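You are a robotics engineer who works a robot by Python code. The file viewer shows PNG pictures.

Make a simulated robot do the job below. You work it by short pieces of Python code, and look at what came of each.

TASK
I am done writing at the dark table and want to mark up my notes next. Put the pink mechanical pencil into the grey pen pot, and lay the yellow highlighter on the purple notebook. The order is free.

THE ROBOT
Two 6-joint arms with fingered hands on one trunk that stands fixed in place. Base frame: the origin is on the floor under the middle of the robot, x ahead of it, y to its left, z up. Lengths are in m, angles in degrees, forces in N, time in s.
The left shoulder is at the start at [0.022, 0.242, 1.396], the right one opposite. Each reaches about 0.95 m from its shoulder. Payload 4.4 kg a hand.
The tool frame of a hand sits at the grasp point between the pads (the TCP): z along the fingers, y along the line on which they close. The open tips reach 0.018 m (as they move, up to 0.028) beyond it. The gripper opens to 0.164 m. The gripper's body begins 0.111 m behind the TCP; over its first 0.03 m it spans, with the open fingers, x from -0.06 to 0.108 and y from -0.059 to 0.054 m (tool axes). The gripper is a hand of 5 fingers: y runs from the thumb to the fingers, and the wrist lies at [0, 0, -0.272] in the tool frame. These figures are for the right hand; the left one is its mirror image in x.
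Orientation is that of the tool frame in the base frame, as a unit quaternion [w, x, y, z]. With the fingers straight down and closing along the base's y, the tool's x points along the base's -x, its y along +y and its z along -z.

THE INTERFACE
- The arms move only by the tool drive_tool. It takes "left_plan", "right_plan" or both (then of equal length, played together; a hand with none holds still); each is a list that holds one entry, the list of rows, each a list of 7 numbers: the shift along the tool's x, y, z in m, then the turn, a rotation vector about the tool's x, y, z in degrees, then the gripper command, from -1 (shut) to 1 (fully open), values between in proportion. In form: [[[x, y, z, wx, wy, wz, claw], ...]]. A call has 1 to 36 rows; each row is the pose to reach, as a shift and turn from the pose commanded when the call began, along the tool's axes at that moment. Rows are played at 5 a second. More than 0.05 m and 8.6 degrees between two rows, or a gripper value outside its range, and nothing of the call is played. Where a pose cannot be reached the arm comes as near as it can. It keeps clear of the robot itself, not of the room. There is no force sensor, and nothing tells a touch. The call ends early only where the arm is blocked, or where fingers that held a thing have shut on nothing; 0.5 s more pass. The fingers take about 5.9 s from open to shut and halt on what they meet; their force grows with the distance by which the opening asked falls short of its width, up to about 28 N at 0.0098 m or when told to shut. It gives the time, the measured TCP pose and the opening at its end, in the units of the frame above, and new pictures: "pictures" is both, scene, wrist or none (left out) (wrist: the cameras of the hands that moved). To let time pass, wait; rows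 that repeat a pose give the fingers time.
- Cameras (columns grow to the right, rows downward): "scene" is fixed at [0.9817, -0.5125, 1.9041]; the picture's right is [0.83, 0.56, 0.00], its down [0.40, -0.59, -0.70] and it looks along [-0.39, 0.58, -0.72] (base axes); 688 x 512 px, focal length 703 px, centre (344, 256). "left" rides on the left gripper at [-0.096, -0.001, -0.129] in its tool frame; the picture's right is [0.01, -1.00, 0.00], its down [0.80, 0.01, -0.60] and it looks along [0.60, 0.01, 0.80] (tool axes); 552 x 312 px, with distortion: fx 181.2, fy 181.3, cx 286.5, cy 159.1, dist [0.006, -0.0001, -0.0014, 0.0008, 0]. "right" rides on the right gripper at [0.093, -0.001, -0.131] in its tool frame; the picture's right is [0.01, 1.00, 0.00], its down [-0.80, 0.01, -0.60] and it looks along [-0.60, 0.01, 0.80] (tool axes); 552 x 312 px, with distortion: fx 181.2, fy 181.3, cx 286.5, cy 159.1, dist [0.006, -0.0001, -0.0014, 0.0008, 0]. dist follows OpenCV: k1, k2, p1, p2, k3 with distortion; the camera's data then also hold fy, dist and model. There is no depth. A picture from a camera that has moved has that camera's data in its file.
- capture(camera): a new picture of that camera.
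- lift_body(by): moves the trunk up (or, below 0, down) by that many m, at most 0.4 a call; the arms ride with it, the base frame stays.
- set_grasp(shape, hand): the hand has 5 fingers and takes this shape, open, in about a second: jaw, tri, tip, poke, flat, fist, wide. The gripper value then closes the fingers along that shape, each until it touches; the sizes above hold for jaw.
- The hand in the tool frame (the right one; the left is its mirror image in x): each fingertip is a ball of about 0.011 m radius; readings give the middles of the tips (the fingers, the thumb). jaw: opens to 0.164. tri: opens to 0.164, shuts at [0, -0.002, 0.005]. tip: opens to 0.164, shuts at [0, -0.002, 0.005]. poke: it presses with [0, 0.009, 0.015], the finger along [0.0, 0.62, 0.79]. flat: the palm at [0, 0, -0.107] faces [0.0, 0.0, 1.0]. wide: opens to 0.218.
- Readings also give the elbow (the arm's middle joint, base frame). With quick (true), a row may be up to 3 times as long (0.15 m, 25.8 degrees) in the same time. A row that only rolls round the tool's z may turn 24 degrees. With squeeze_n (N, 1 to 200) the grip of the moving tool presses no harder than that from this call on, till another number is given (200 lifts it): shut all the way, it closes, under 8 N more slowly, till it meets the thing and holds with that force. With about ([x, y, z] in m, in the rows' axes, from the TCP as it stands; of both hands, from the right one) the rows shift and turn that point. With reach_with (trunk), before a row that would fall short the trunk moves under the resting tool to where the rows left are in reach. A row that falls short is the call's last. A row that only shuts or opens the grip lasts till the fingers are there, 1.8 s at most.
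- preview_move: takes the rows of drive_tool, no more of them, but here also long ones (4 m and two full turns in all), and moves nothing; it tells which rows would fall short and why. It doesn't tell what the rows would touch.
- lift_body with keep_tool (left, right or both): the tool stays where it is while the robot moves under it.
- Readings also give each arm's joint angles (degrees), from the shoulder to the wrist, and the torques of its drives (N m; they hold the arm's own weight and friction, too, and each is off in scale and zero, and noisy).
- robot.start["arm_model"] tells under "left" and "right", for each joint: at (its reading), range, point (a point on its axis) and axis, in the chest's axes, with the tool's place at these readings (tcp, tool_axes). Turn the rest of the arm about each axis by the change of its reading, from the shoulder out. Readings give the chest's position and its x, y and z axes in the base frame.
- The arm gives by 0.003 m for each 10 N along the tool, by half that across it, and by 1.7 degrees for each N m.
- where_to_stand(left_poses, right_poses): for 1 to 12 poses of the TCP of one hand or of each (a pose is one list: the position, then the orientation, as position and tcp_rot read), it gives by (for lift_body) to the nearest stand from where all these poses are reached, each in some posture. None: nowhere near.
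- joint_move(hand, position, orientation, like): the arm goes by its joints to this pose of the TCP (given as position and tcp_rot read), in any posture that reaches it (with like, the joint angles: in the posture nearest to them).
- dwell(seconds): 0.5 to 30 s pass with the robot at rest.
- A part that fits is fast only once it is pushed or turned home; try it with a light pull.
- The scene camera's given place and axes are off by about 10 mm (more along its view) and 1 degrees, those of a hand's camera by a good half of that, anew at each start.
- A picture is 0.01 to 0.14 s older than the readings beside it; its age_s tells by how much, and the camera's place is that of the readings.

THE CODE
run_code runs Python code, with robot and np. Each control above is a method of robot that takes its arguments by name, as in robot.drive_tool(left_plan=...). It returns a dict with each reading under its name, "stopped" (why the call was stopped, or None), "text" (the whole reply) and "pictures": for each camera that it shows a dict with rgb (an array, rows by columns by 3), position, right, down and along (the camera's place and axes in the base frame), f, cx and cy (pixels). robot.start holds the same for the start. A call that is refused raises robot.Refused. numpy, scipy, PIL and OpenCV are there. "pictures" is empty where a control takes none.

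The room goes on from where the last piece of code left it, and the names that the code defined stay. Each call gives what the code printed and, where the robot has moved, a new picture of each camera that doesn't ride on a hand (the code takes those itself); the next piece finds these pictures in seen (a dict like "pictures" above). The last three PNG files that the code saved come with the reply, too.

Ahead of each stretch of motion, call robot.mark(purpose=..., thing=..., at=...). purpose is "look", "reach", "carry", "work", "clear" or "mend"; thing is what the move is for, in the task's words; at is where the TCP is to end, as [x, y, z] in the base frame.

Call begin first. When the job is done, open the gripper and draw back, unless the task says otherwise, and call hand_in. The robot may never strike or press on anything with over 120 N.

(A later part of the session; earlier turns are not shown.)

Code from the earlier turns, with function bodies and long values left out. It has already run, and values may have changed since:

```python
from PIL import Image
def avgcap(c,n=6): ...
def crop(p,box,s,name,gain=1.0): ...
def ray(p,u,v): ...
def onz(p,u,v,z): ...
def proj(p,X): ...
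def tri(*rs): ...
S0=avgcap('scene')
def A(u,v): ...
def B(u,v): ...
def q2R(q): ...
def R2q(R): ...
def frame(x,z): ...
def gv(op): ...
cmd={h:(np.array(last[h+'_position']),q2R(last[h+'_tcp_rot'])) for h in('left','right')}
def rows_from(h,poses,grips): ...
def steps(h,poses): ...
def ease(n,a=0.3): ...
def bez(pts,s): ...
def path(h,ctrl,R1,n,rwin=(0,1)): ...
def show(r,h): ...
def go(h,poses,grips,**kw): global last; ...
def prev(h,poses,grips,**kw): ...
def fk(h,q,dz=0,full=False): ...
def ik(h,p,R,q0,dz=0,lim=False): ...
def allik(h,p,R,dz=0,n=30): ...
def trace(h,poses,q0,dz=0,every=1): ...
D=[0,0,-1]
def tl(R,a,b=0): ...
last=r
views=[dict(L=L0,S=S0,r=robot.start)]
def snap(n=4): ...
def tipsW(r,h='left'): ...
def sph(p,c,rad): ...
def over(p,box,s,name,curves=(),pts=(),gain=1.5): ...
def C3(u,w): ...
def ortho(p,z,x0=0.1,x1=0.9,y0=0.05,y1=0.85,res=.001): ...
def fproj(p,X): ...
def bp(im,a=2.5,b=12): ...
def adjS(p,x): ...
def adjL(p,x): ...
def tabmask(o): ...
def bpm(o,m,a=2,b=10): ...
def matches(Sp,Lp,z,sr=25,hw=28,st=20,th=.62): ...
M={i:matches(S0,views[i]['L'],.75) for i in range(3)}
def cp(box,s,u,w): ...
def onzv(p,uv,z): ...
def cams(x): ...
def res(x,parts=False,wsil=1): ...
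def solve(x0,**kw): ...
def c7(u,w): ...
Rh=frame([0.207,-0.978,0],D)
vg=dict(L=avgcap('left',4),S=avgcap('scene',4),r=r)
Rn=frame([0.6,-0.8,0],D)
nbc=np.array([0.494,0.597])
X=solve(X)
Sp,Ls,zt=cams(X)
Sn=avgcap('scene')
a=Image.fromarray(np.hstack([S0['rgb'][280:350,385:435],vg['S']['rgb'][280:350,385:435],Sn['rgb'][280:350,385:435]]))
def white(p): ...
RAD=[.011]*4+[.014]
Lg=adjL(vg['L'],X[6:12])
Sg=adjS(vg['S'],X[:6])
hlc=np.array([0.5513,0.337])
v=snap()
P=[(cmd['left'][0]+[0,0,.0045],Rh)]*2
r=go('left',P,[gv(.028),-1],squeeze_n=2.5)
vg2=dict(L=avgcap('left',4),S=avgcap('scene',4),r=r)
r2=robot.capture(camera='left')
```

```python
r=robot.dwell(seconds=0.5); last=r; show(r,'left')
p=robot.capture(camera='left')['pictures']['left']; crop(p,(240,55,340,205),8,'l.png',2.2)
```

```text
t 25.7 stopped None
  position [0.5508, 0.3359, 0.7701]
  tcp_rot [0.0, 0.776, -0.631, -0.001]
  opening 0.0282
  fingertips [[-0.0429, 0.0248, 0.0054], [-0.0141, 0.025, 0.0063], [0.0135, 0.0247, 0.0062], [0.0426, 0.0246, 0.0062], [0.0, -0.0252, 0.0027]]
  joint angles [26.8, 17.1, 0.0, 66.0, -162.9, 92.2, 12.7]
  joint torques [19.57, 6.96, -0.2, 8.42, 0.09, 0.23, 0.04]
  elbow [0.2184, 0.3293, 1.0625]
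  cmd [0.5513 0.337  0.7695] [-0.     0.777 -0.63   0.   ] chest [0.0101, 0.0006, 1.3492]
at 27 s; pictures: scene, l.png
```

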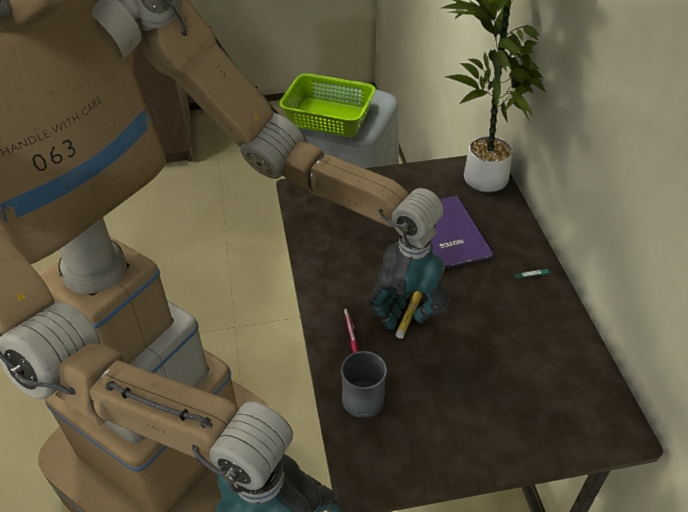

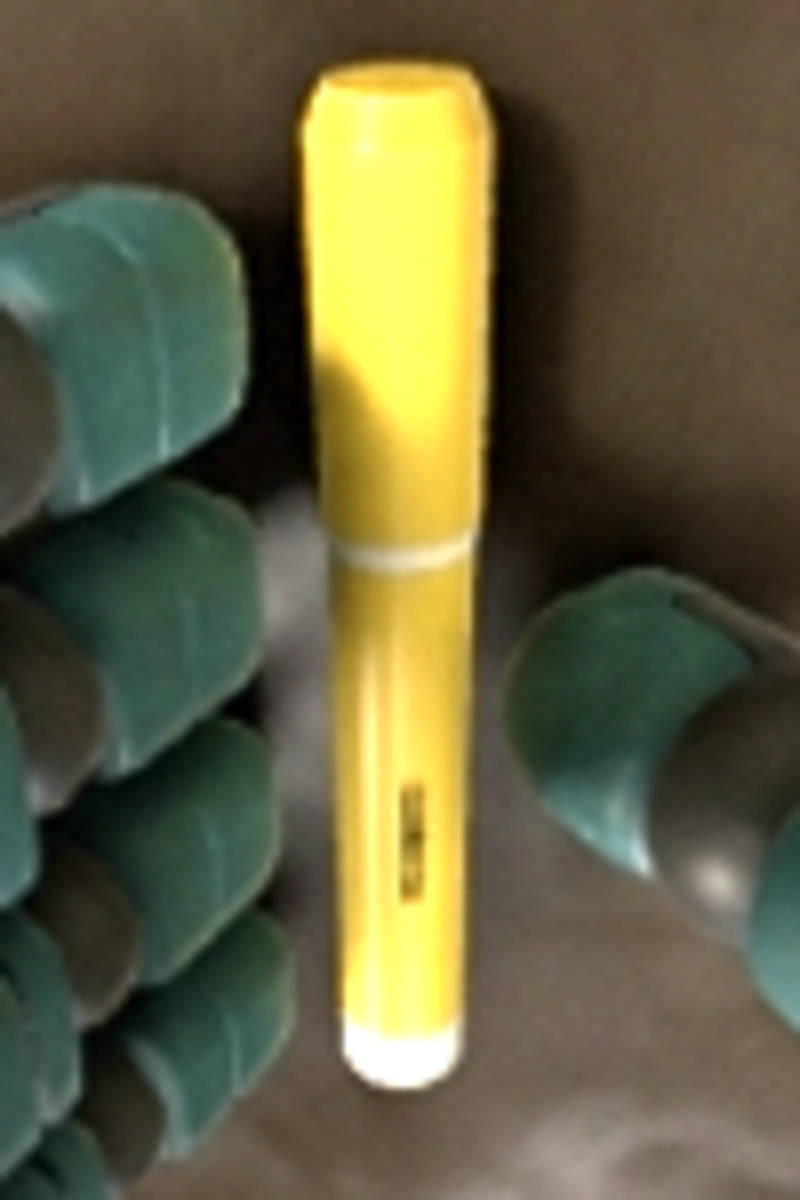

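```python
def resync(h='left'): cmd[h]=(np.array(last[h+'_position']),q2R(last[h+'_tcp_rot']))
resync()
P=[(cmd['left'][0]+[0.0005,0,.0007],cmd['left'][1])]*2
r=go('left',P,[gv(.028),-1],squeeze_n=2.5)
if r['stopped']: resync()
p=robot.capture(camera='left')['pictures']['left']; crop(p,(240,55,340,205),8,'l.png',2.2)
```

```text
t 30.4 stopped None
  position [0.5512, 0.3353, 0.7712]
  tcp_rot [0.0, 0.776, -0.631, -0.001]
  opening 0.0108
  fingertips [[-0.0424, 0.0163, 0.0072], [-0.0147, 0.0158, 0.0064], [0.0137, 0.016, 0.0075], [0.0426, 0.0163, 0.0073], [-0.0002, -0.0197, 0.0035]]
  joint angles [26.9, 17.2, 0.0, 66.0, -162.9, 92.4, 12.7]
  joint torques [19.27, 7.16, -0.15, 8.91, 0.04, 0.21, 0.04]
  elbow [0.2176, 0.3285, 1.0622]
  cmd [0.5513 0.3359 0.7708] [ 0.     0.776 -0.631 -0.001] chest [0.0101, 0.0005, 1.3492]
at 30 s; pictures: scene, l.png
```

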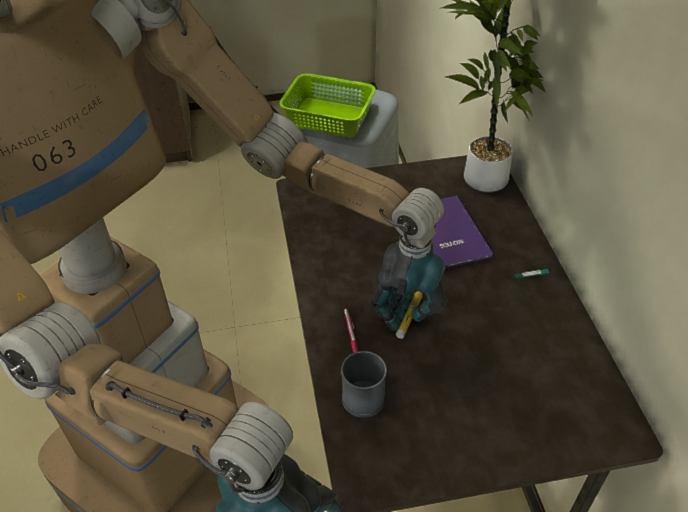

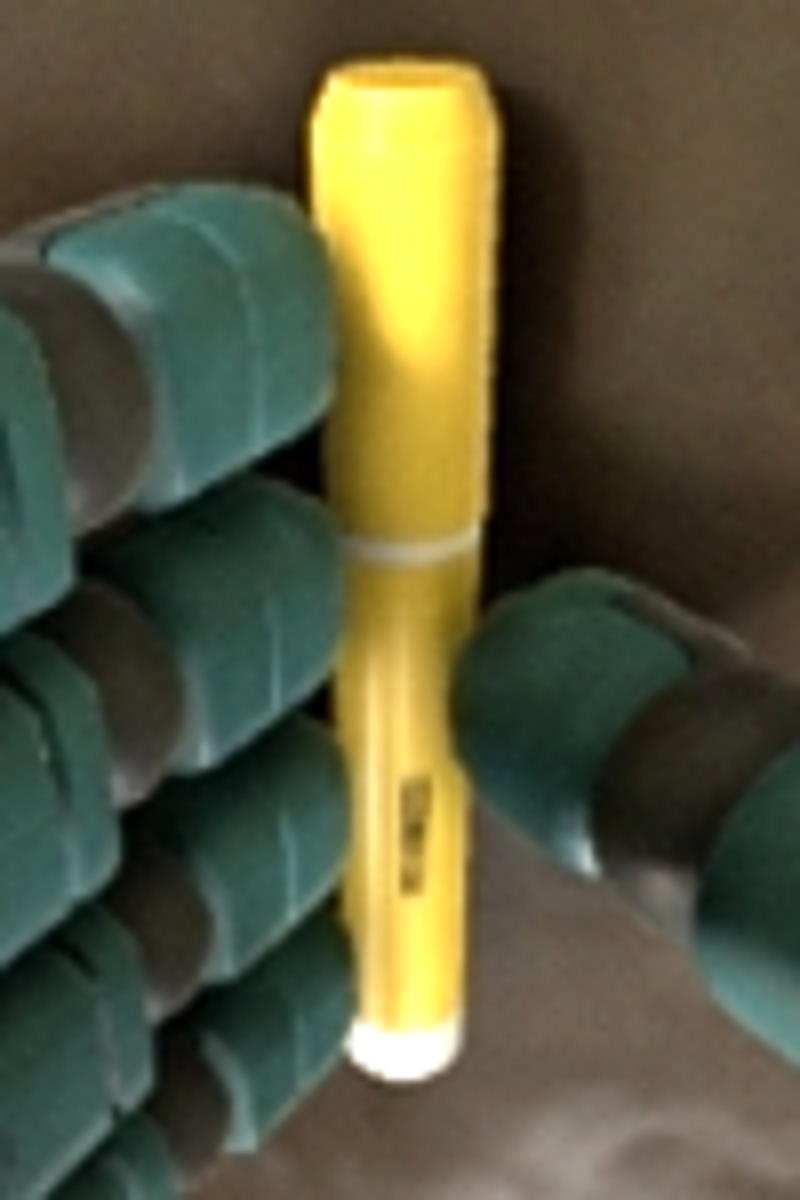

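```python
robot.mark(purpose='carry',thing='yellow highlighter',at=[0.494,0.597,0.783])
P=path('left',[cmd['left'][0]+[0,0,.012]],cmd['left'][1],5)
r=go('left',P,-1)
if r['stopped']: resync()
p=robot.capture(camera='left')['pictures']['left']; crop(p,(240,55,340,205),8,'l.png',2.2)
```

```text
t 31.9 stopped stopped in row 5 (left hand): the held thing left the tool; the commanded pose is now the measured one
  position [0.5518, 0.3344, 0.7829]
  tcp_rot [0.0, 0.776, -0.631, -0.001]
  opening 0.0
  fingertips [[-0.0429, 0.008, 0.007], [-0.0136, 0.0084, 0.0067], [0.0138, 0.0084, 0.0064], [0.0432, 0.0077, 0.0077], [-0.0004, -0.0137, 0.0027]]
  joint angles [26.9, 17.5, 0.0, 67.9, -162.5, 94.2, 13.1]
  joint torques [20.11, 7.45, -0.1, 9.15, 0.01, 0.12, 0.03]
  elbow [0.2174, 0.3301, 1.0646]
  cmd [0.5513 0.3359 0.7828] [ 0.     0.776 -0.631 -0.001] chest [0.0103, 0.0006, 1.3492]
at 32 s; pictures: scene, l.png
```

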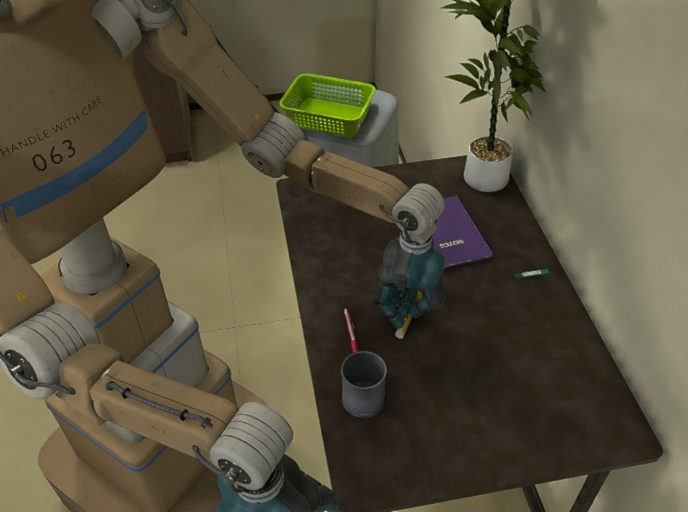

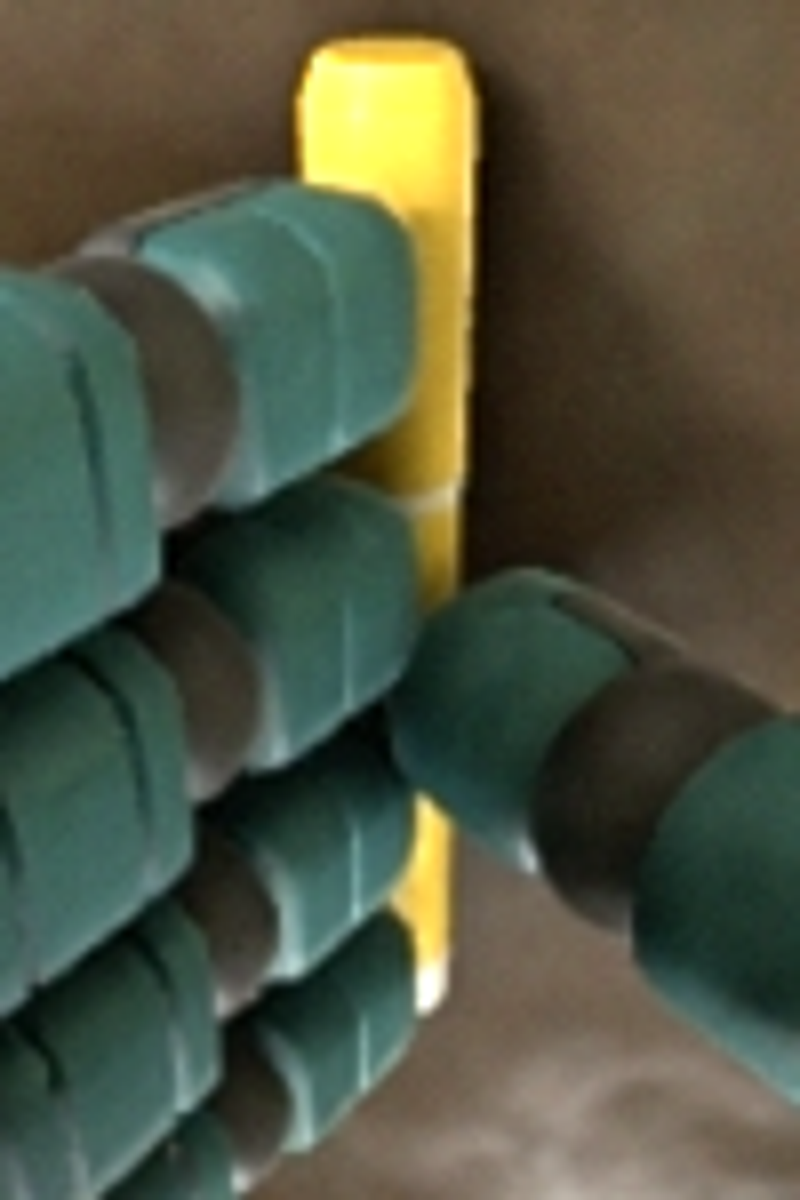

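```python
Sn=avgcap('scene',3); print(onz(Sp,*white(Sn),zt+.009))
robot.mark(purpose='mend',thing='yellow highlighter',at=[0.5513,0.336,0.7705])
r=robot.set_grasp(shape='jaw',hand='left'); last=r; show(r,'left')
v=snap(2); crop(v['L'],(0,0,552,312),3,'l0.png',1.5); crop(v['S'],(320,230,480,380),7,'s0.png',1.8)
```

```text
[0.5634 0.2791 0.7596]
t 32.9 stopped None
  position [0.5515, 0.3343, 0.7829]
  tcp_rot [0.0, 0.776, -0.631, -0.001]
  opening 0.1613
  fingertips [[-0.0434, 0.0823, 0.0098], [-0.0139, 0.0824, 0.01], [0.0139, 0.083, 0.0102], [0.0425, 0.0834, 0.0101], [0.0006, -0.0838, 0.0079]]
  joint angles [26.9, 17.5, 0.0, 67.9, -162.5, 94.2, 13.1]
  joint torques [20.41, 7.18, -0.16, 8.81, 0.01, 0.18, 0.09]
  elbow [0.2174, 0.3301, 1.0646]
  cmd [0.5518 0.3344 0.7829] [ 0.     0.776 -0.631 -0.001] chest [0.0101, 0.0006, 1.3492]
at 33 s; pictures: scene, l0.png, s0.png
```

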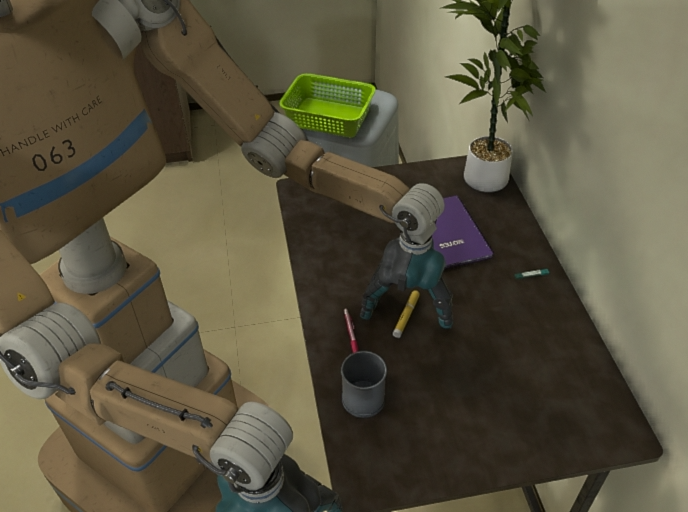

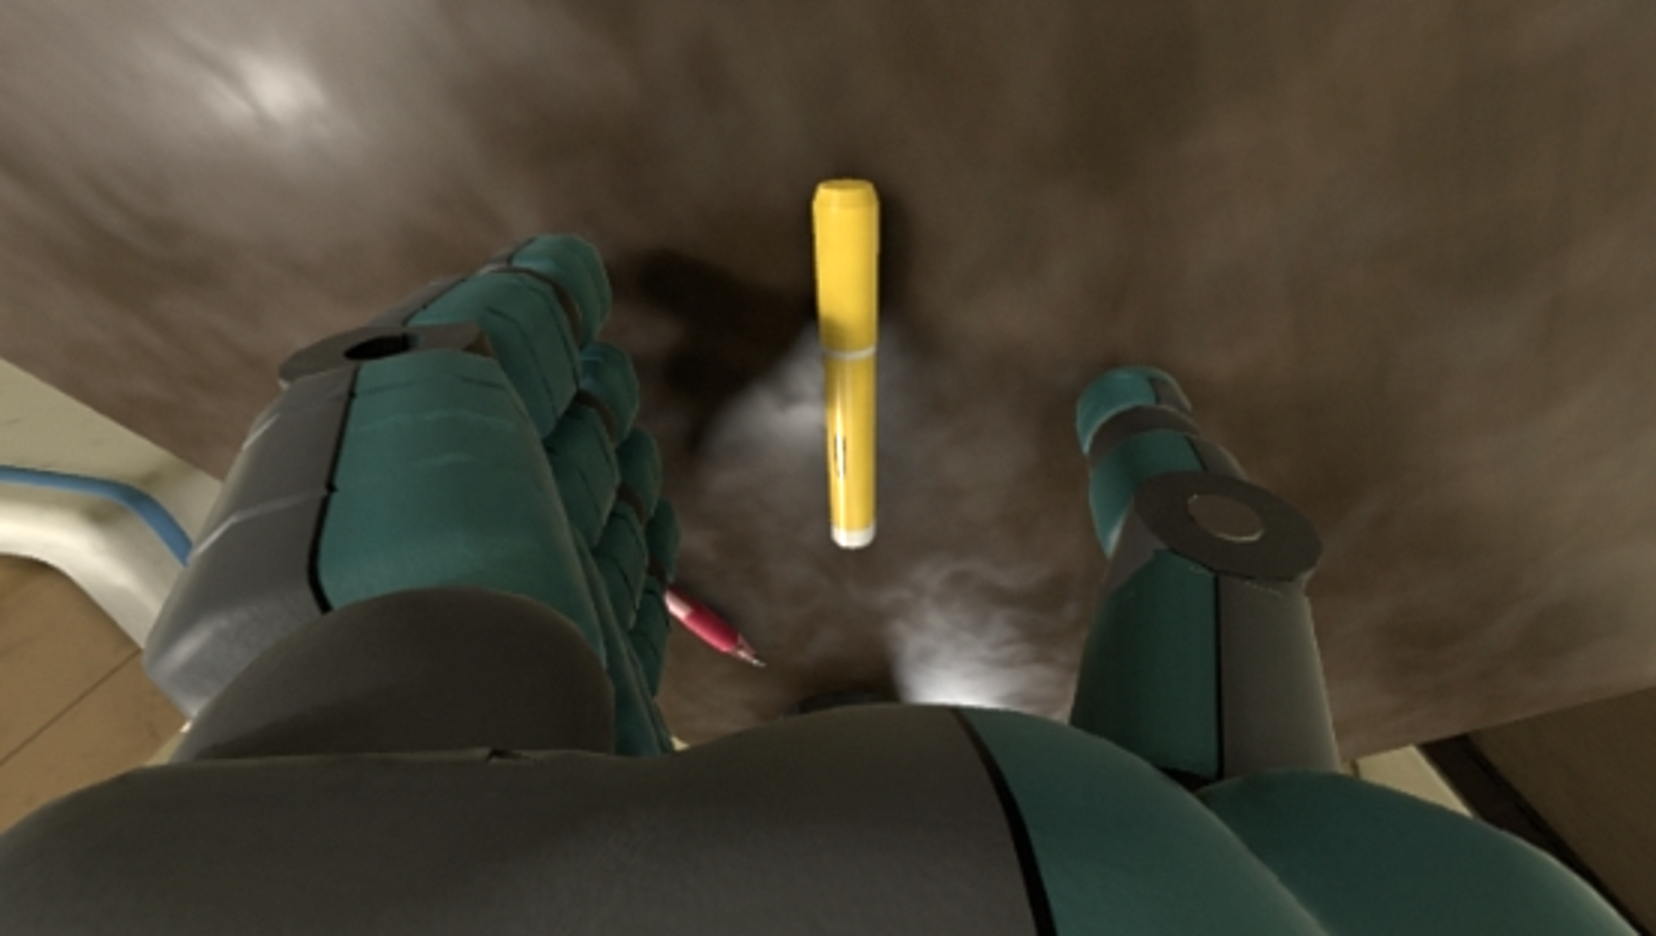

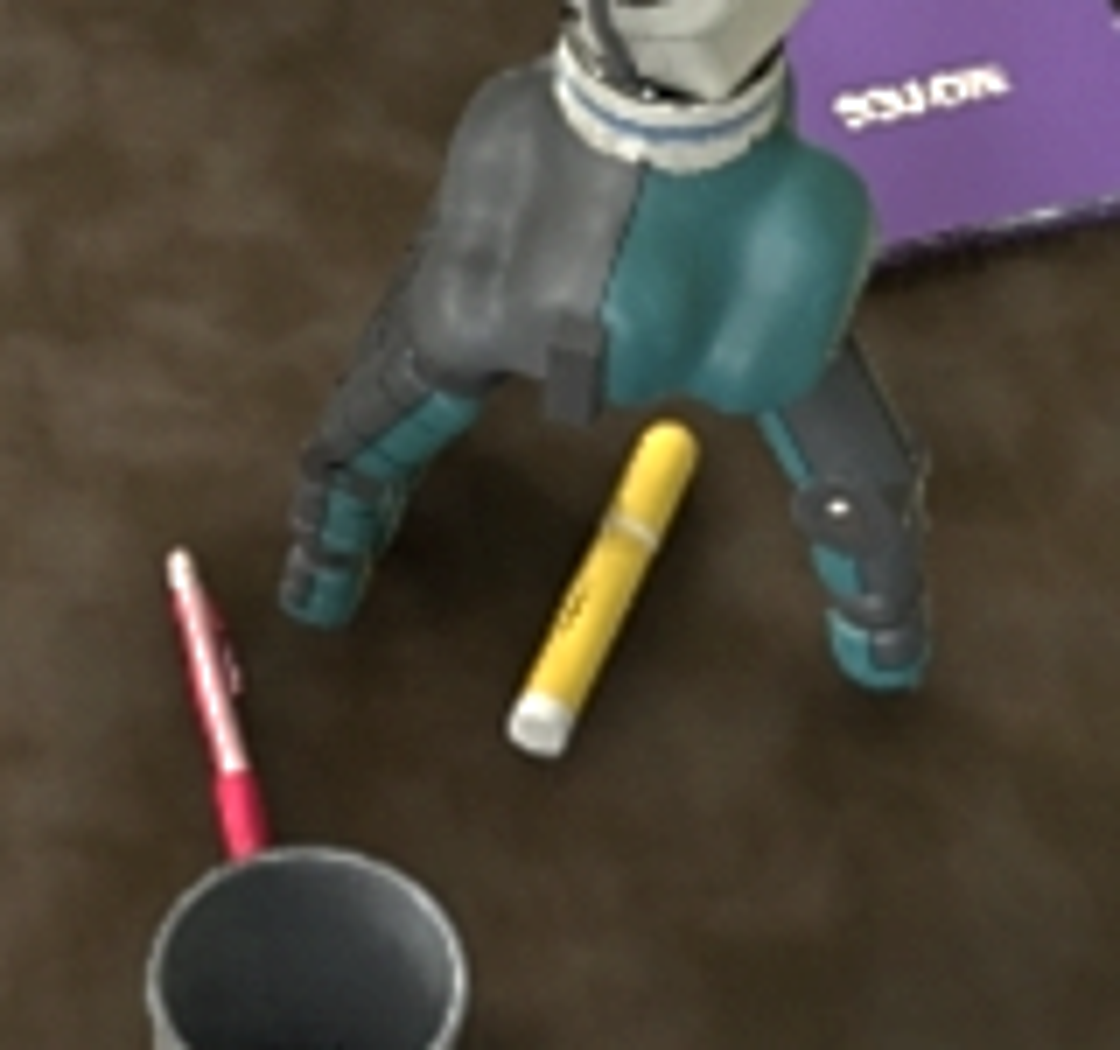

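```python
def yellow_axis(p,z):
    f=p['rgb'].astype(float); m=(f[...,0]>90)&(f[...,1]>70)&(f[...,2]<0.45*f[...,0])&(f[...,1]>0.68*f[...,0])&(f[...,1]<0.92*f[...,0])
    m[:,:235]=0; m[:,345:]=0
    pts=[]
    for y in np.where(m.sum(1)>8)[0]:
        xs=np.where(m[y])[0]; pts.append(onz(p,(xs.min()+xs.max())/2,y,z))
    pts=np.array(pts); c=pts.mean(0); d=np.linalg.svd(pts[4:-4]-pts[4:-4].mean(0))[2][0]; d*=np.sign(d@(pts[-1]-pts[0]))
    return c+d*((pts[0]-c)@d+.061),d
Lc=adjL(avgcap('left',2),X[6:12]); c,d=yellow_axis(Lc,.7595); print(c,d)
Rh=frame(d,D); c=c+Rh.apply([0,.0008,0])
n=22
P=path('left',[[c[0],c[1],.783],[c[0],c[1],.782],[c[0],c[1],.7705]],Rh,n)
r=go('left',P,[gv(o) for o in np.linspace(.155,.028,n)],squeeze_n=200)
p=robot.capture(camera='left')['pictures']['left']; crop(p,(240,55,340,205),8,'l1.png',2.2)
```

```text
[0.5464 0.3361 0.7595] [ 0.1929 -0.9812  0.    ]
t 42.6 stopped None
  position [0.5462, 0.3366, 0.7718]
  tcp_rot [0.002, 0.774, -0.633, -0.002]
  opening 0.0265
  fingertips [[-0.0431, 0.0259, 0.0068], [-0.0141, 0.0265, 0.0069], [0.0144, 0.0264, 0.0066], [0.0425, 0.0255, 0.0073], [0.0001, -0.0257, 0.0027]]
  joint angles [26.0, 17.3, 0.0, 67.3, -162.7, 92.8, 12.3]
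  joint torques [19.65, 7.51, -0.19, 8.96, 0.02, 0.19, 0.07]
  elbow [0.2114, 0.3324, 1.0602]
  cmd [0.5457 0.336  0.7705] [-0.     0.772 -0.635 -0.   ] chest [0.0101, 0.0006, 1.3492]
at 43 s; pictures: scene, l1.png
```

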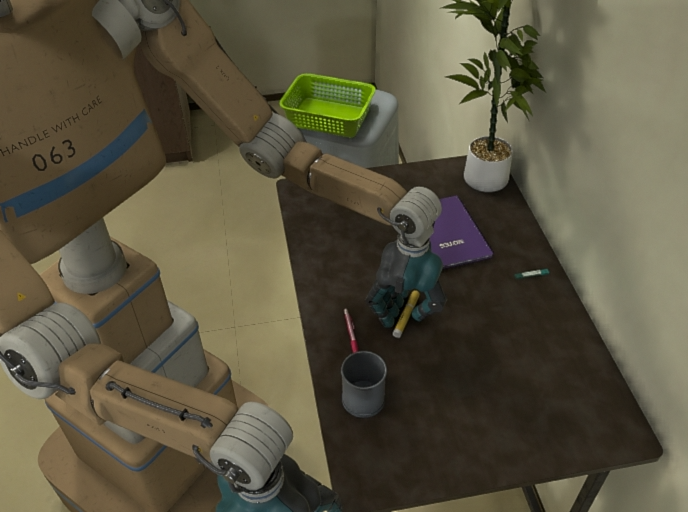

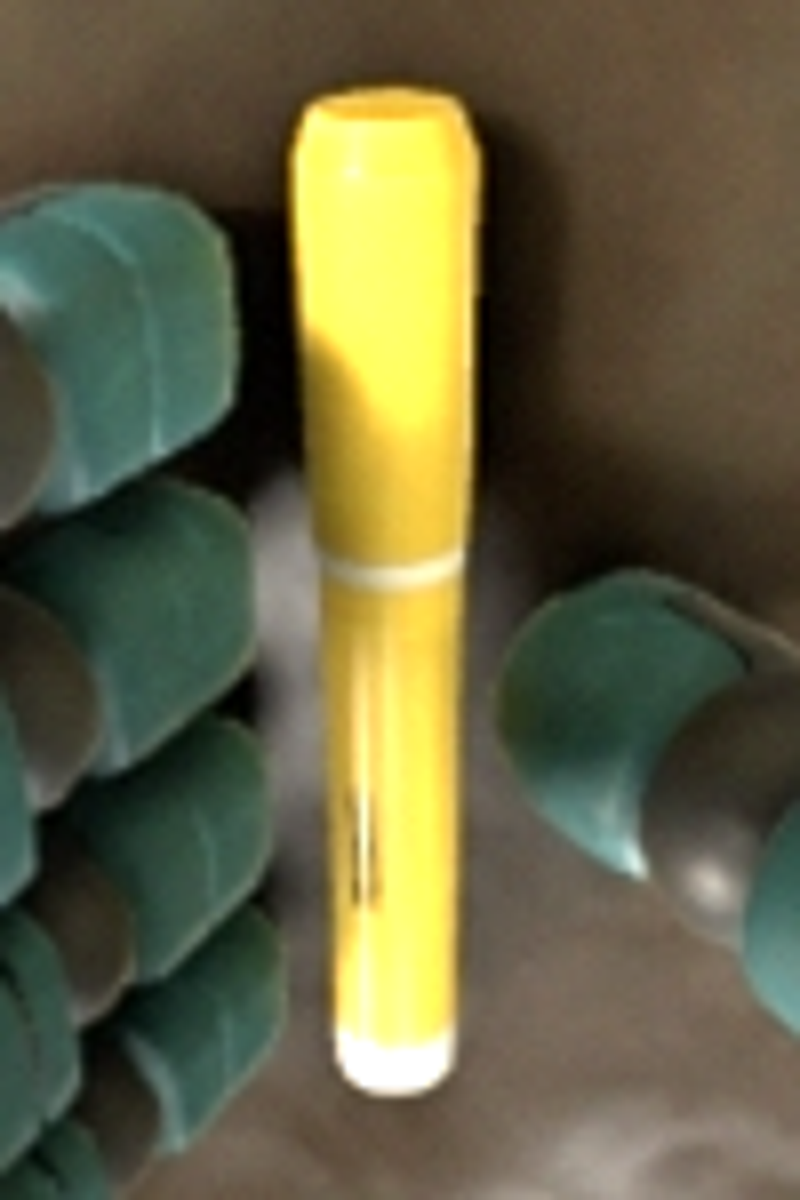

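```python
pp=(cmd['left'][0]+[0,0,-.0017],cmd['left'][1])
r=go('left',[pp]*5,[gv(.02),-1,-1,-1,-1])
if r['stopped']: resync()
p=robot.capture(camera='left')['pictures']['left']; crop(p,(240,55,340,205),8,'l1.png',2.2)
crop(avgcap('scene',3),(365,275,455,350),12,'s.png',2.2)
```

```text
t 44.7 stopped None
  position [0.5461, 0.3349, 0.7699]
  tcp_rot [0.001, 0.774, -0.633, -0.001]
  opening 0.0094
  fingertips [[-0.0431, 0.014, 0.0057], [-0.0145, 0.0129, 0.0061], [0.0142, 0.0137, 0.0063], [0.0425, 0.0144, 0.0056], [-0.0001, -0.0189, 0.0026]]
  joint angles [26.0, 17.2, 0.0, 67.2, -162.8, 92.6, 12.2]
  joint torques [18.66, 6.33, -0.18, 7.45, 0.03, 0.32, 0.01]
  elbow [0.212, 0.3308, 1.0584]
  cmd [0.5457 0.336  0.7688] [-0.     0.772 -0.635 -0.   ] chest [0.0099, 0.0004, 1.3492]
at 45 s; pictures: scene, l1.png, s.png
```

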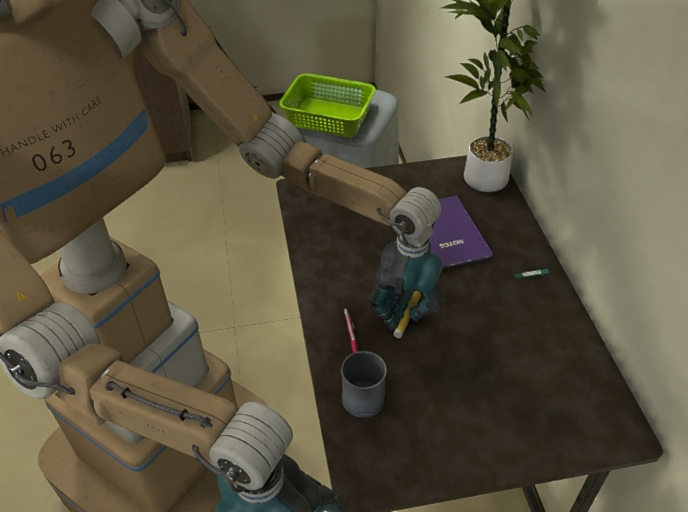

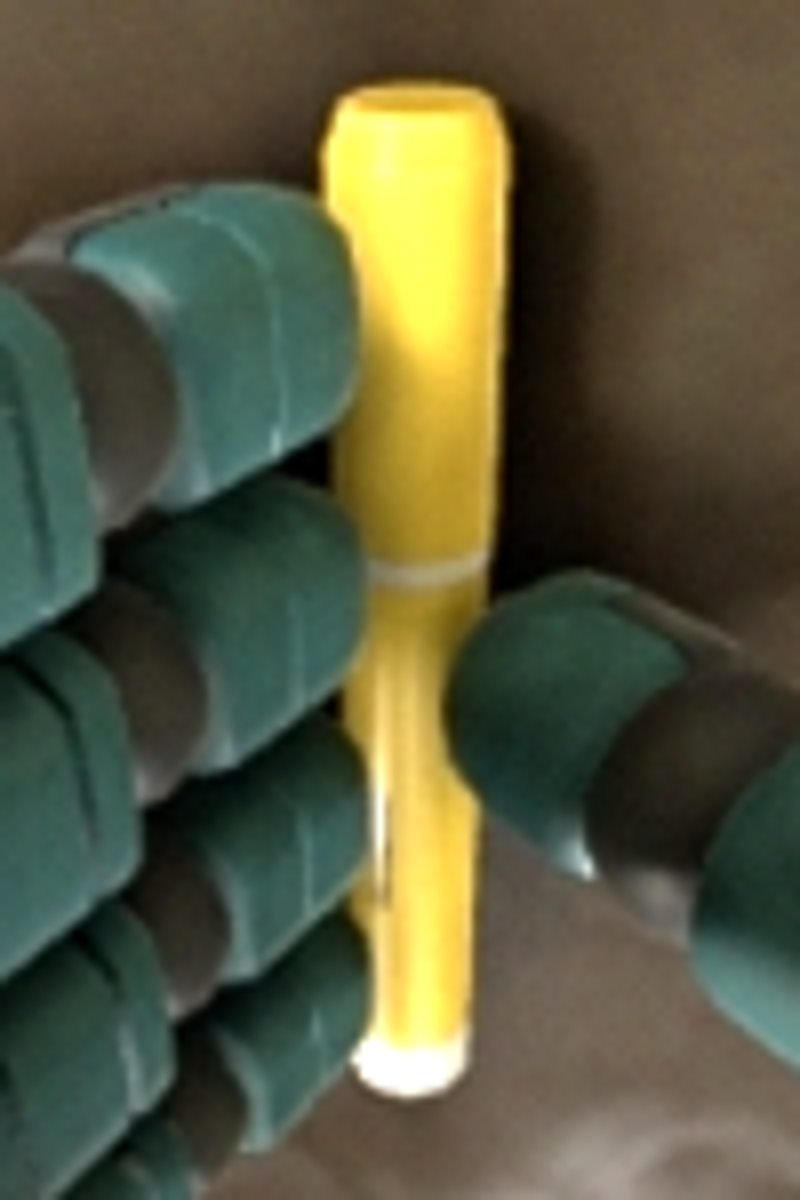

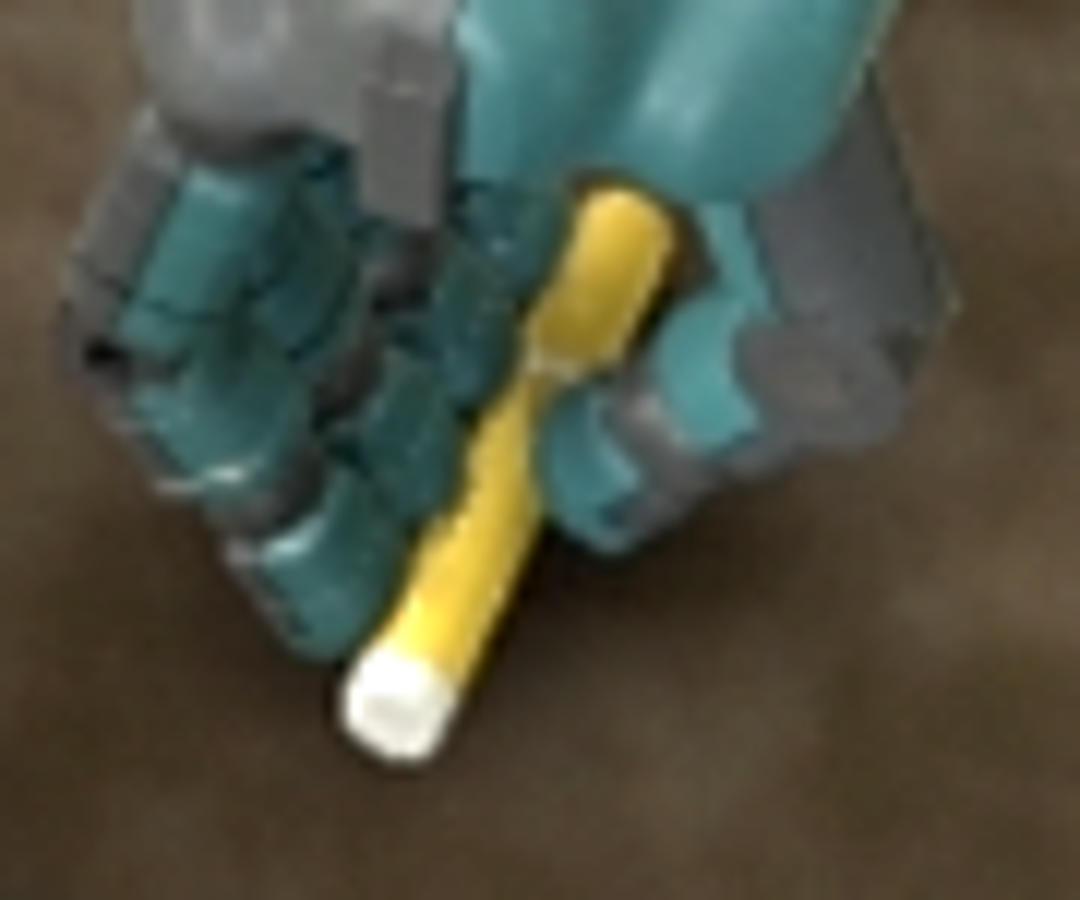

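```python
robot.mark(purpose='carry',thing='yellow highlighter',at=[0.494,0.597,0.783])
P=path('left',[cmd['left'][0]+[0,0,.008]],cmd['left'][1],4)
r=go('left',P,-1,pictures='wrist')
if r['stopped']: resync()
crop(r['pictures']['left'],(240,55,340,205),8,'l1.png',2.2)
p=robot.capture(camera='left')['pictures']['left']; crop(p,(240,55,340,205),8,'l2.png',2.2)
```

```text
t 45.7 stopped None
  position [0.545, 0.3366, 0.7762]
  tcp_rot [0.002, 0.774, -0.633, -0.002]
  opening 0.0089
  fingertips [[-0.0419, 0.0138, 0.0073], [-0.014, 0.0137, 0.007], [0.0136, 0.014, 0.007], [0.0431, 0.0146, 0.0071], [-0.0001, -0.0197, 0.003]]
  joint angles [25.9, 17.4, 0.0, 68.4, -162.6, 93.7, 12.5]
  joint torques [20.31, 7.64, -0.24, 8.4, 0.1, 0.22, 0.04]
  elbow [0.2122, 0.3343, 1.061]
  cmd [0.5457 0.336  0.7768] [-0.     0.772 -0.635 -0.   ] chest [0.0101, 0.0006, 1.3492]
at 46 s; pictures: scene, l1.png, l2.png
```

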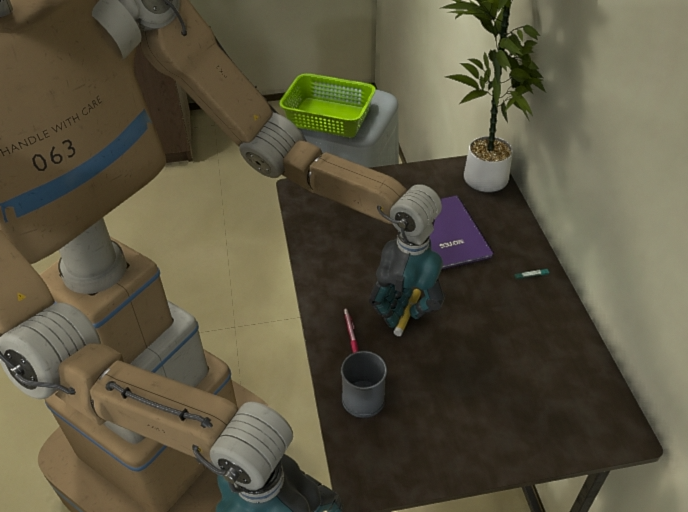

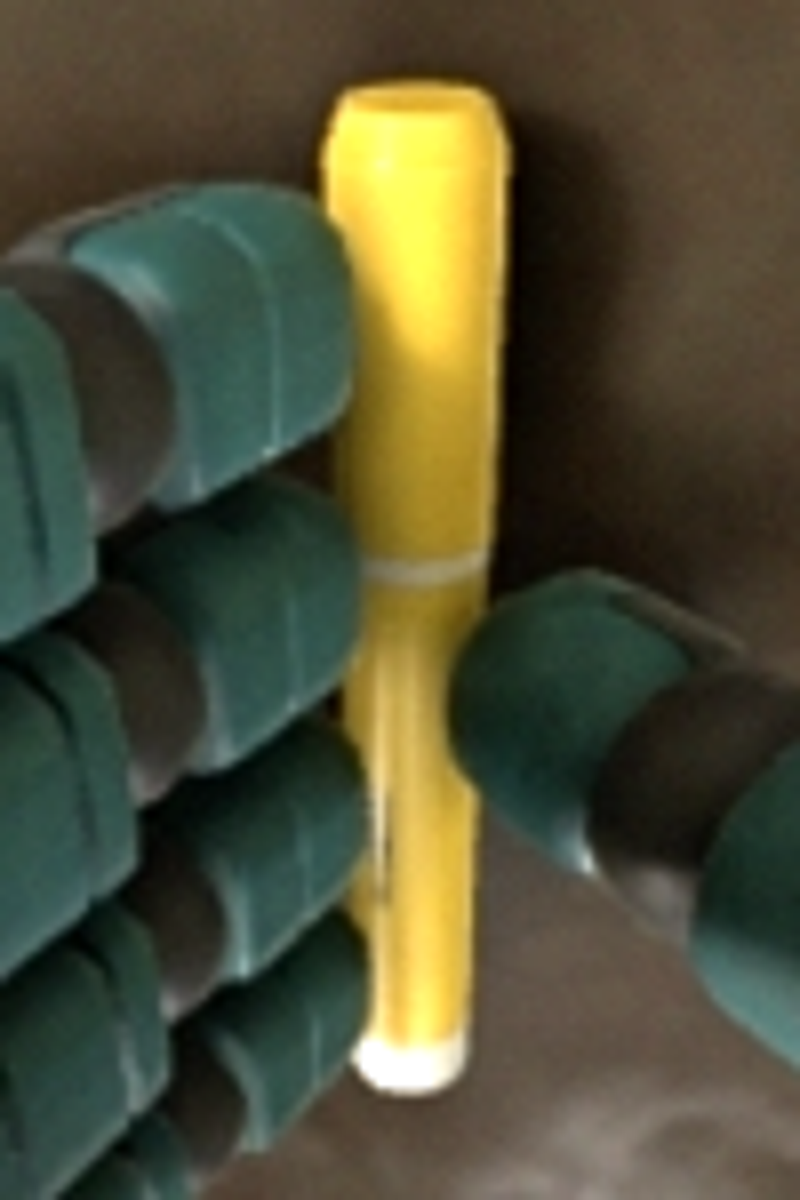

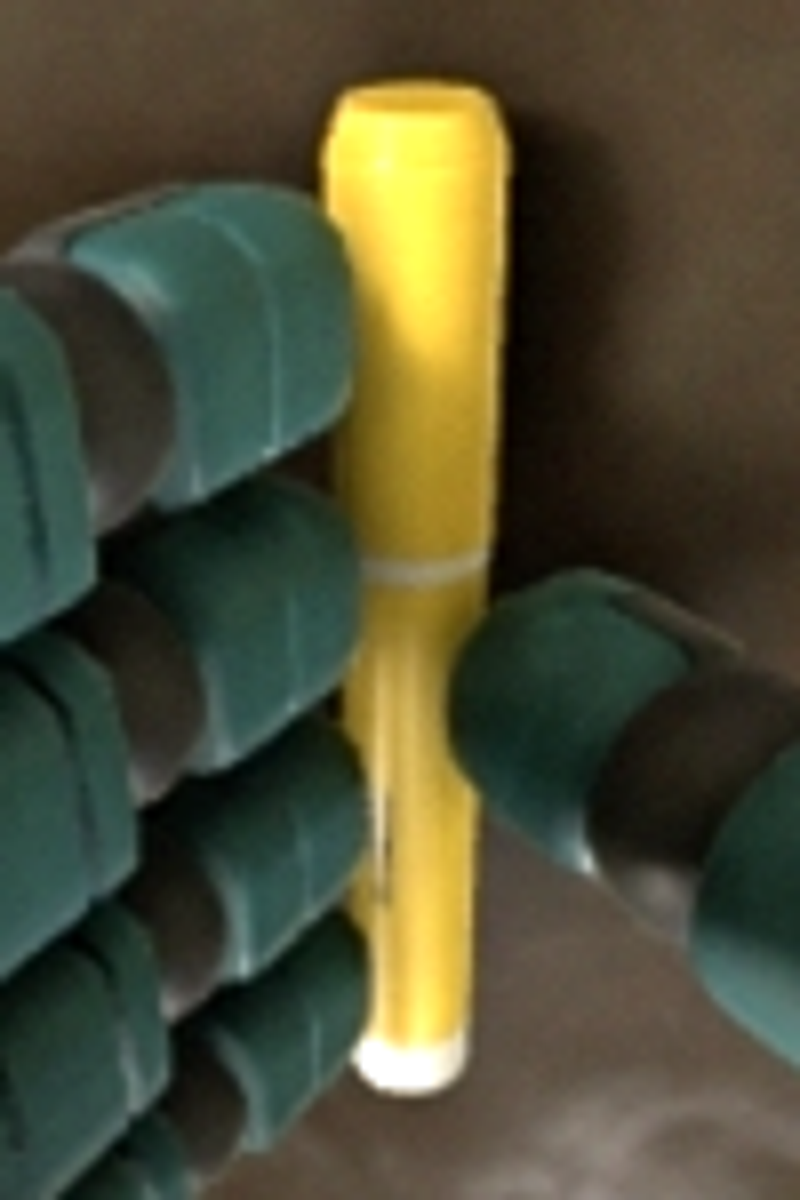

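```python
p0=cmd['left'][0]
P=path('left',[p0+[0,0,.04],p0+[0,0.02,.055],[nbc[0]+.005,nbc[1]-.02,.83],[*nbc,.82],[*nbc,.787]],Rn,16)
print(steps('left',P))
r=go('left',P,-1)
if r['stopped']: resync()
v=snap(2); crop(v['L'],(0,0,552,312),3,'l.png',1.3); crop(v['L'],(240,55,340,205),8,'l2.png',2.2); crop(v['S'],(380,140,560,290),7,'s.png',1.5)
```

```text
(np.float64(0.04153181078241278), np.float64(2.2988011983184866))
t 49.4 stopped None
  position [0.4958, 0.5991, 0.7864]
  tcp_rot [0.001, 0.894, -0.448, 0.002]
  opening 0.0089
  fingertips [[-0.0419, 0.0138, 0.0073], [-0.014, 0.0137, 0.007], [0.0136, 0.014, 0.007], [0.0431, 0.0146, 0.0071], [-0.0001, -0.0197, 0.003]]
  joint angles [25.4, 42.6, 0.0, 47.9, -139.7, 81.6, 16.4]
  joint torques [17.39, 17.7, -0.18, 7.11, -0.02, 0.21, 0.07]
  elbow [0.1948, 0.4683, 1.1342]
  cmd [0.494 0.597 0.787] [ 0.     0.894 -0.447  0.   ] chest [0.0105, 0.003, 1.3494]
at 49 s; pictures: scene, l.png, l2.png, s.png
```

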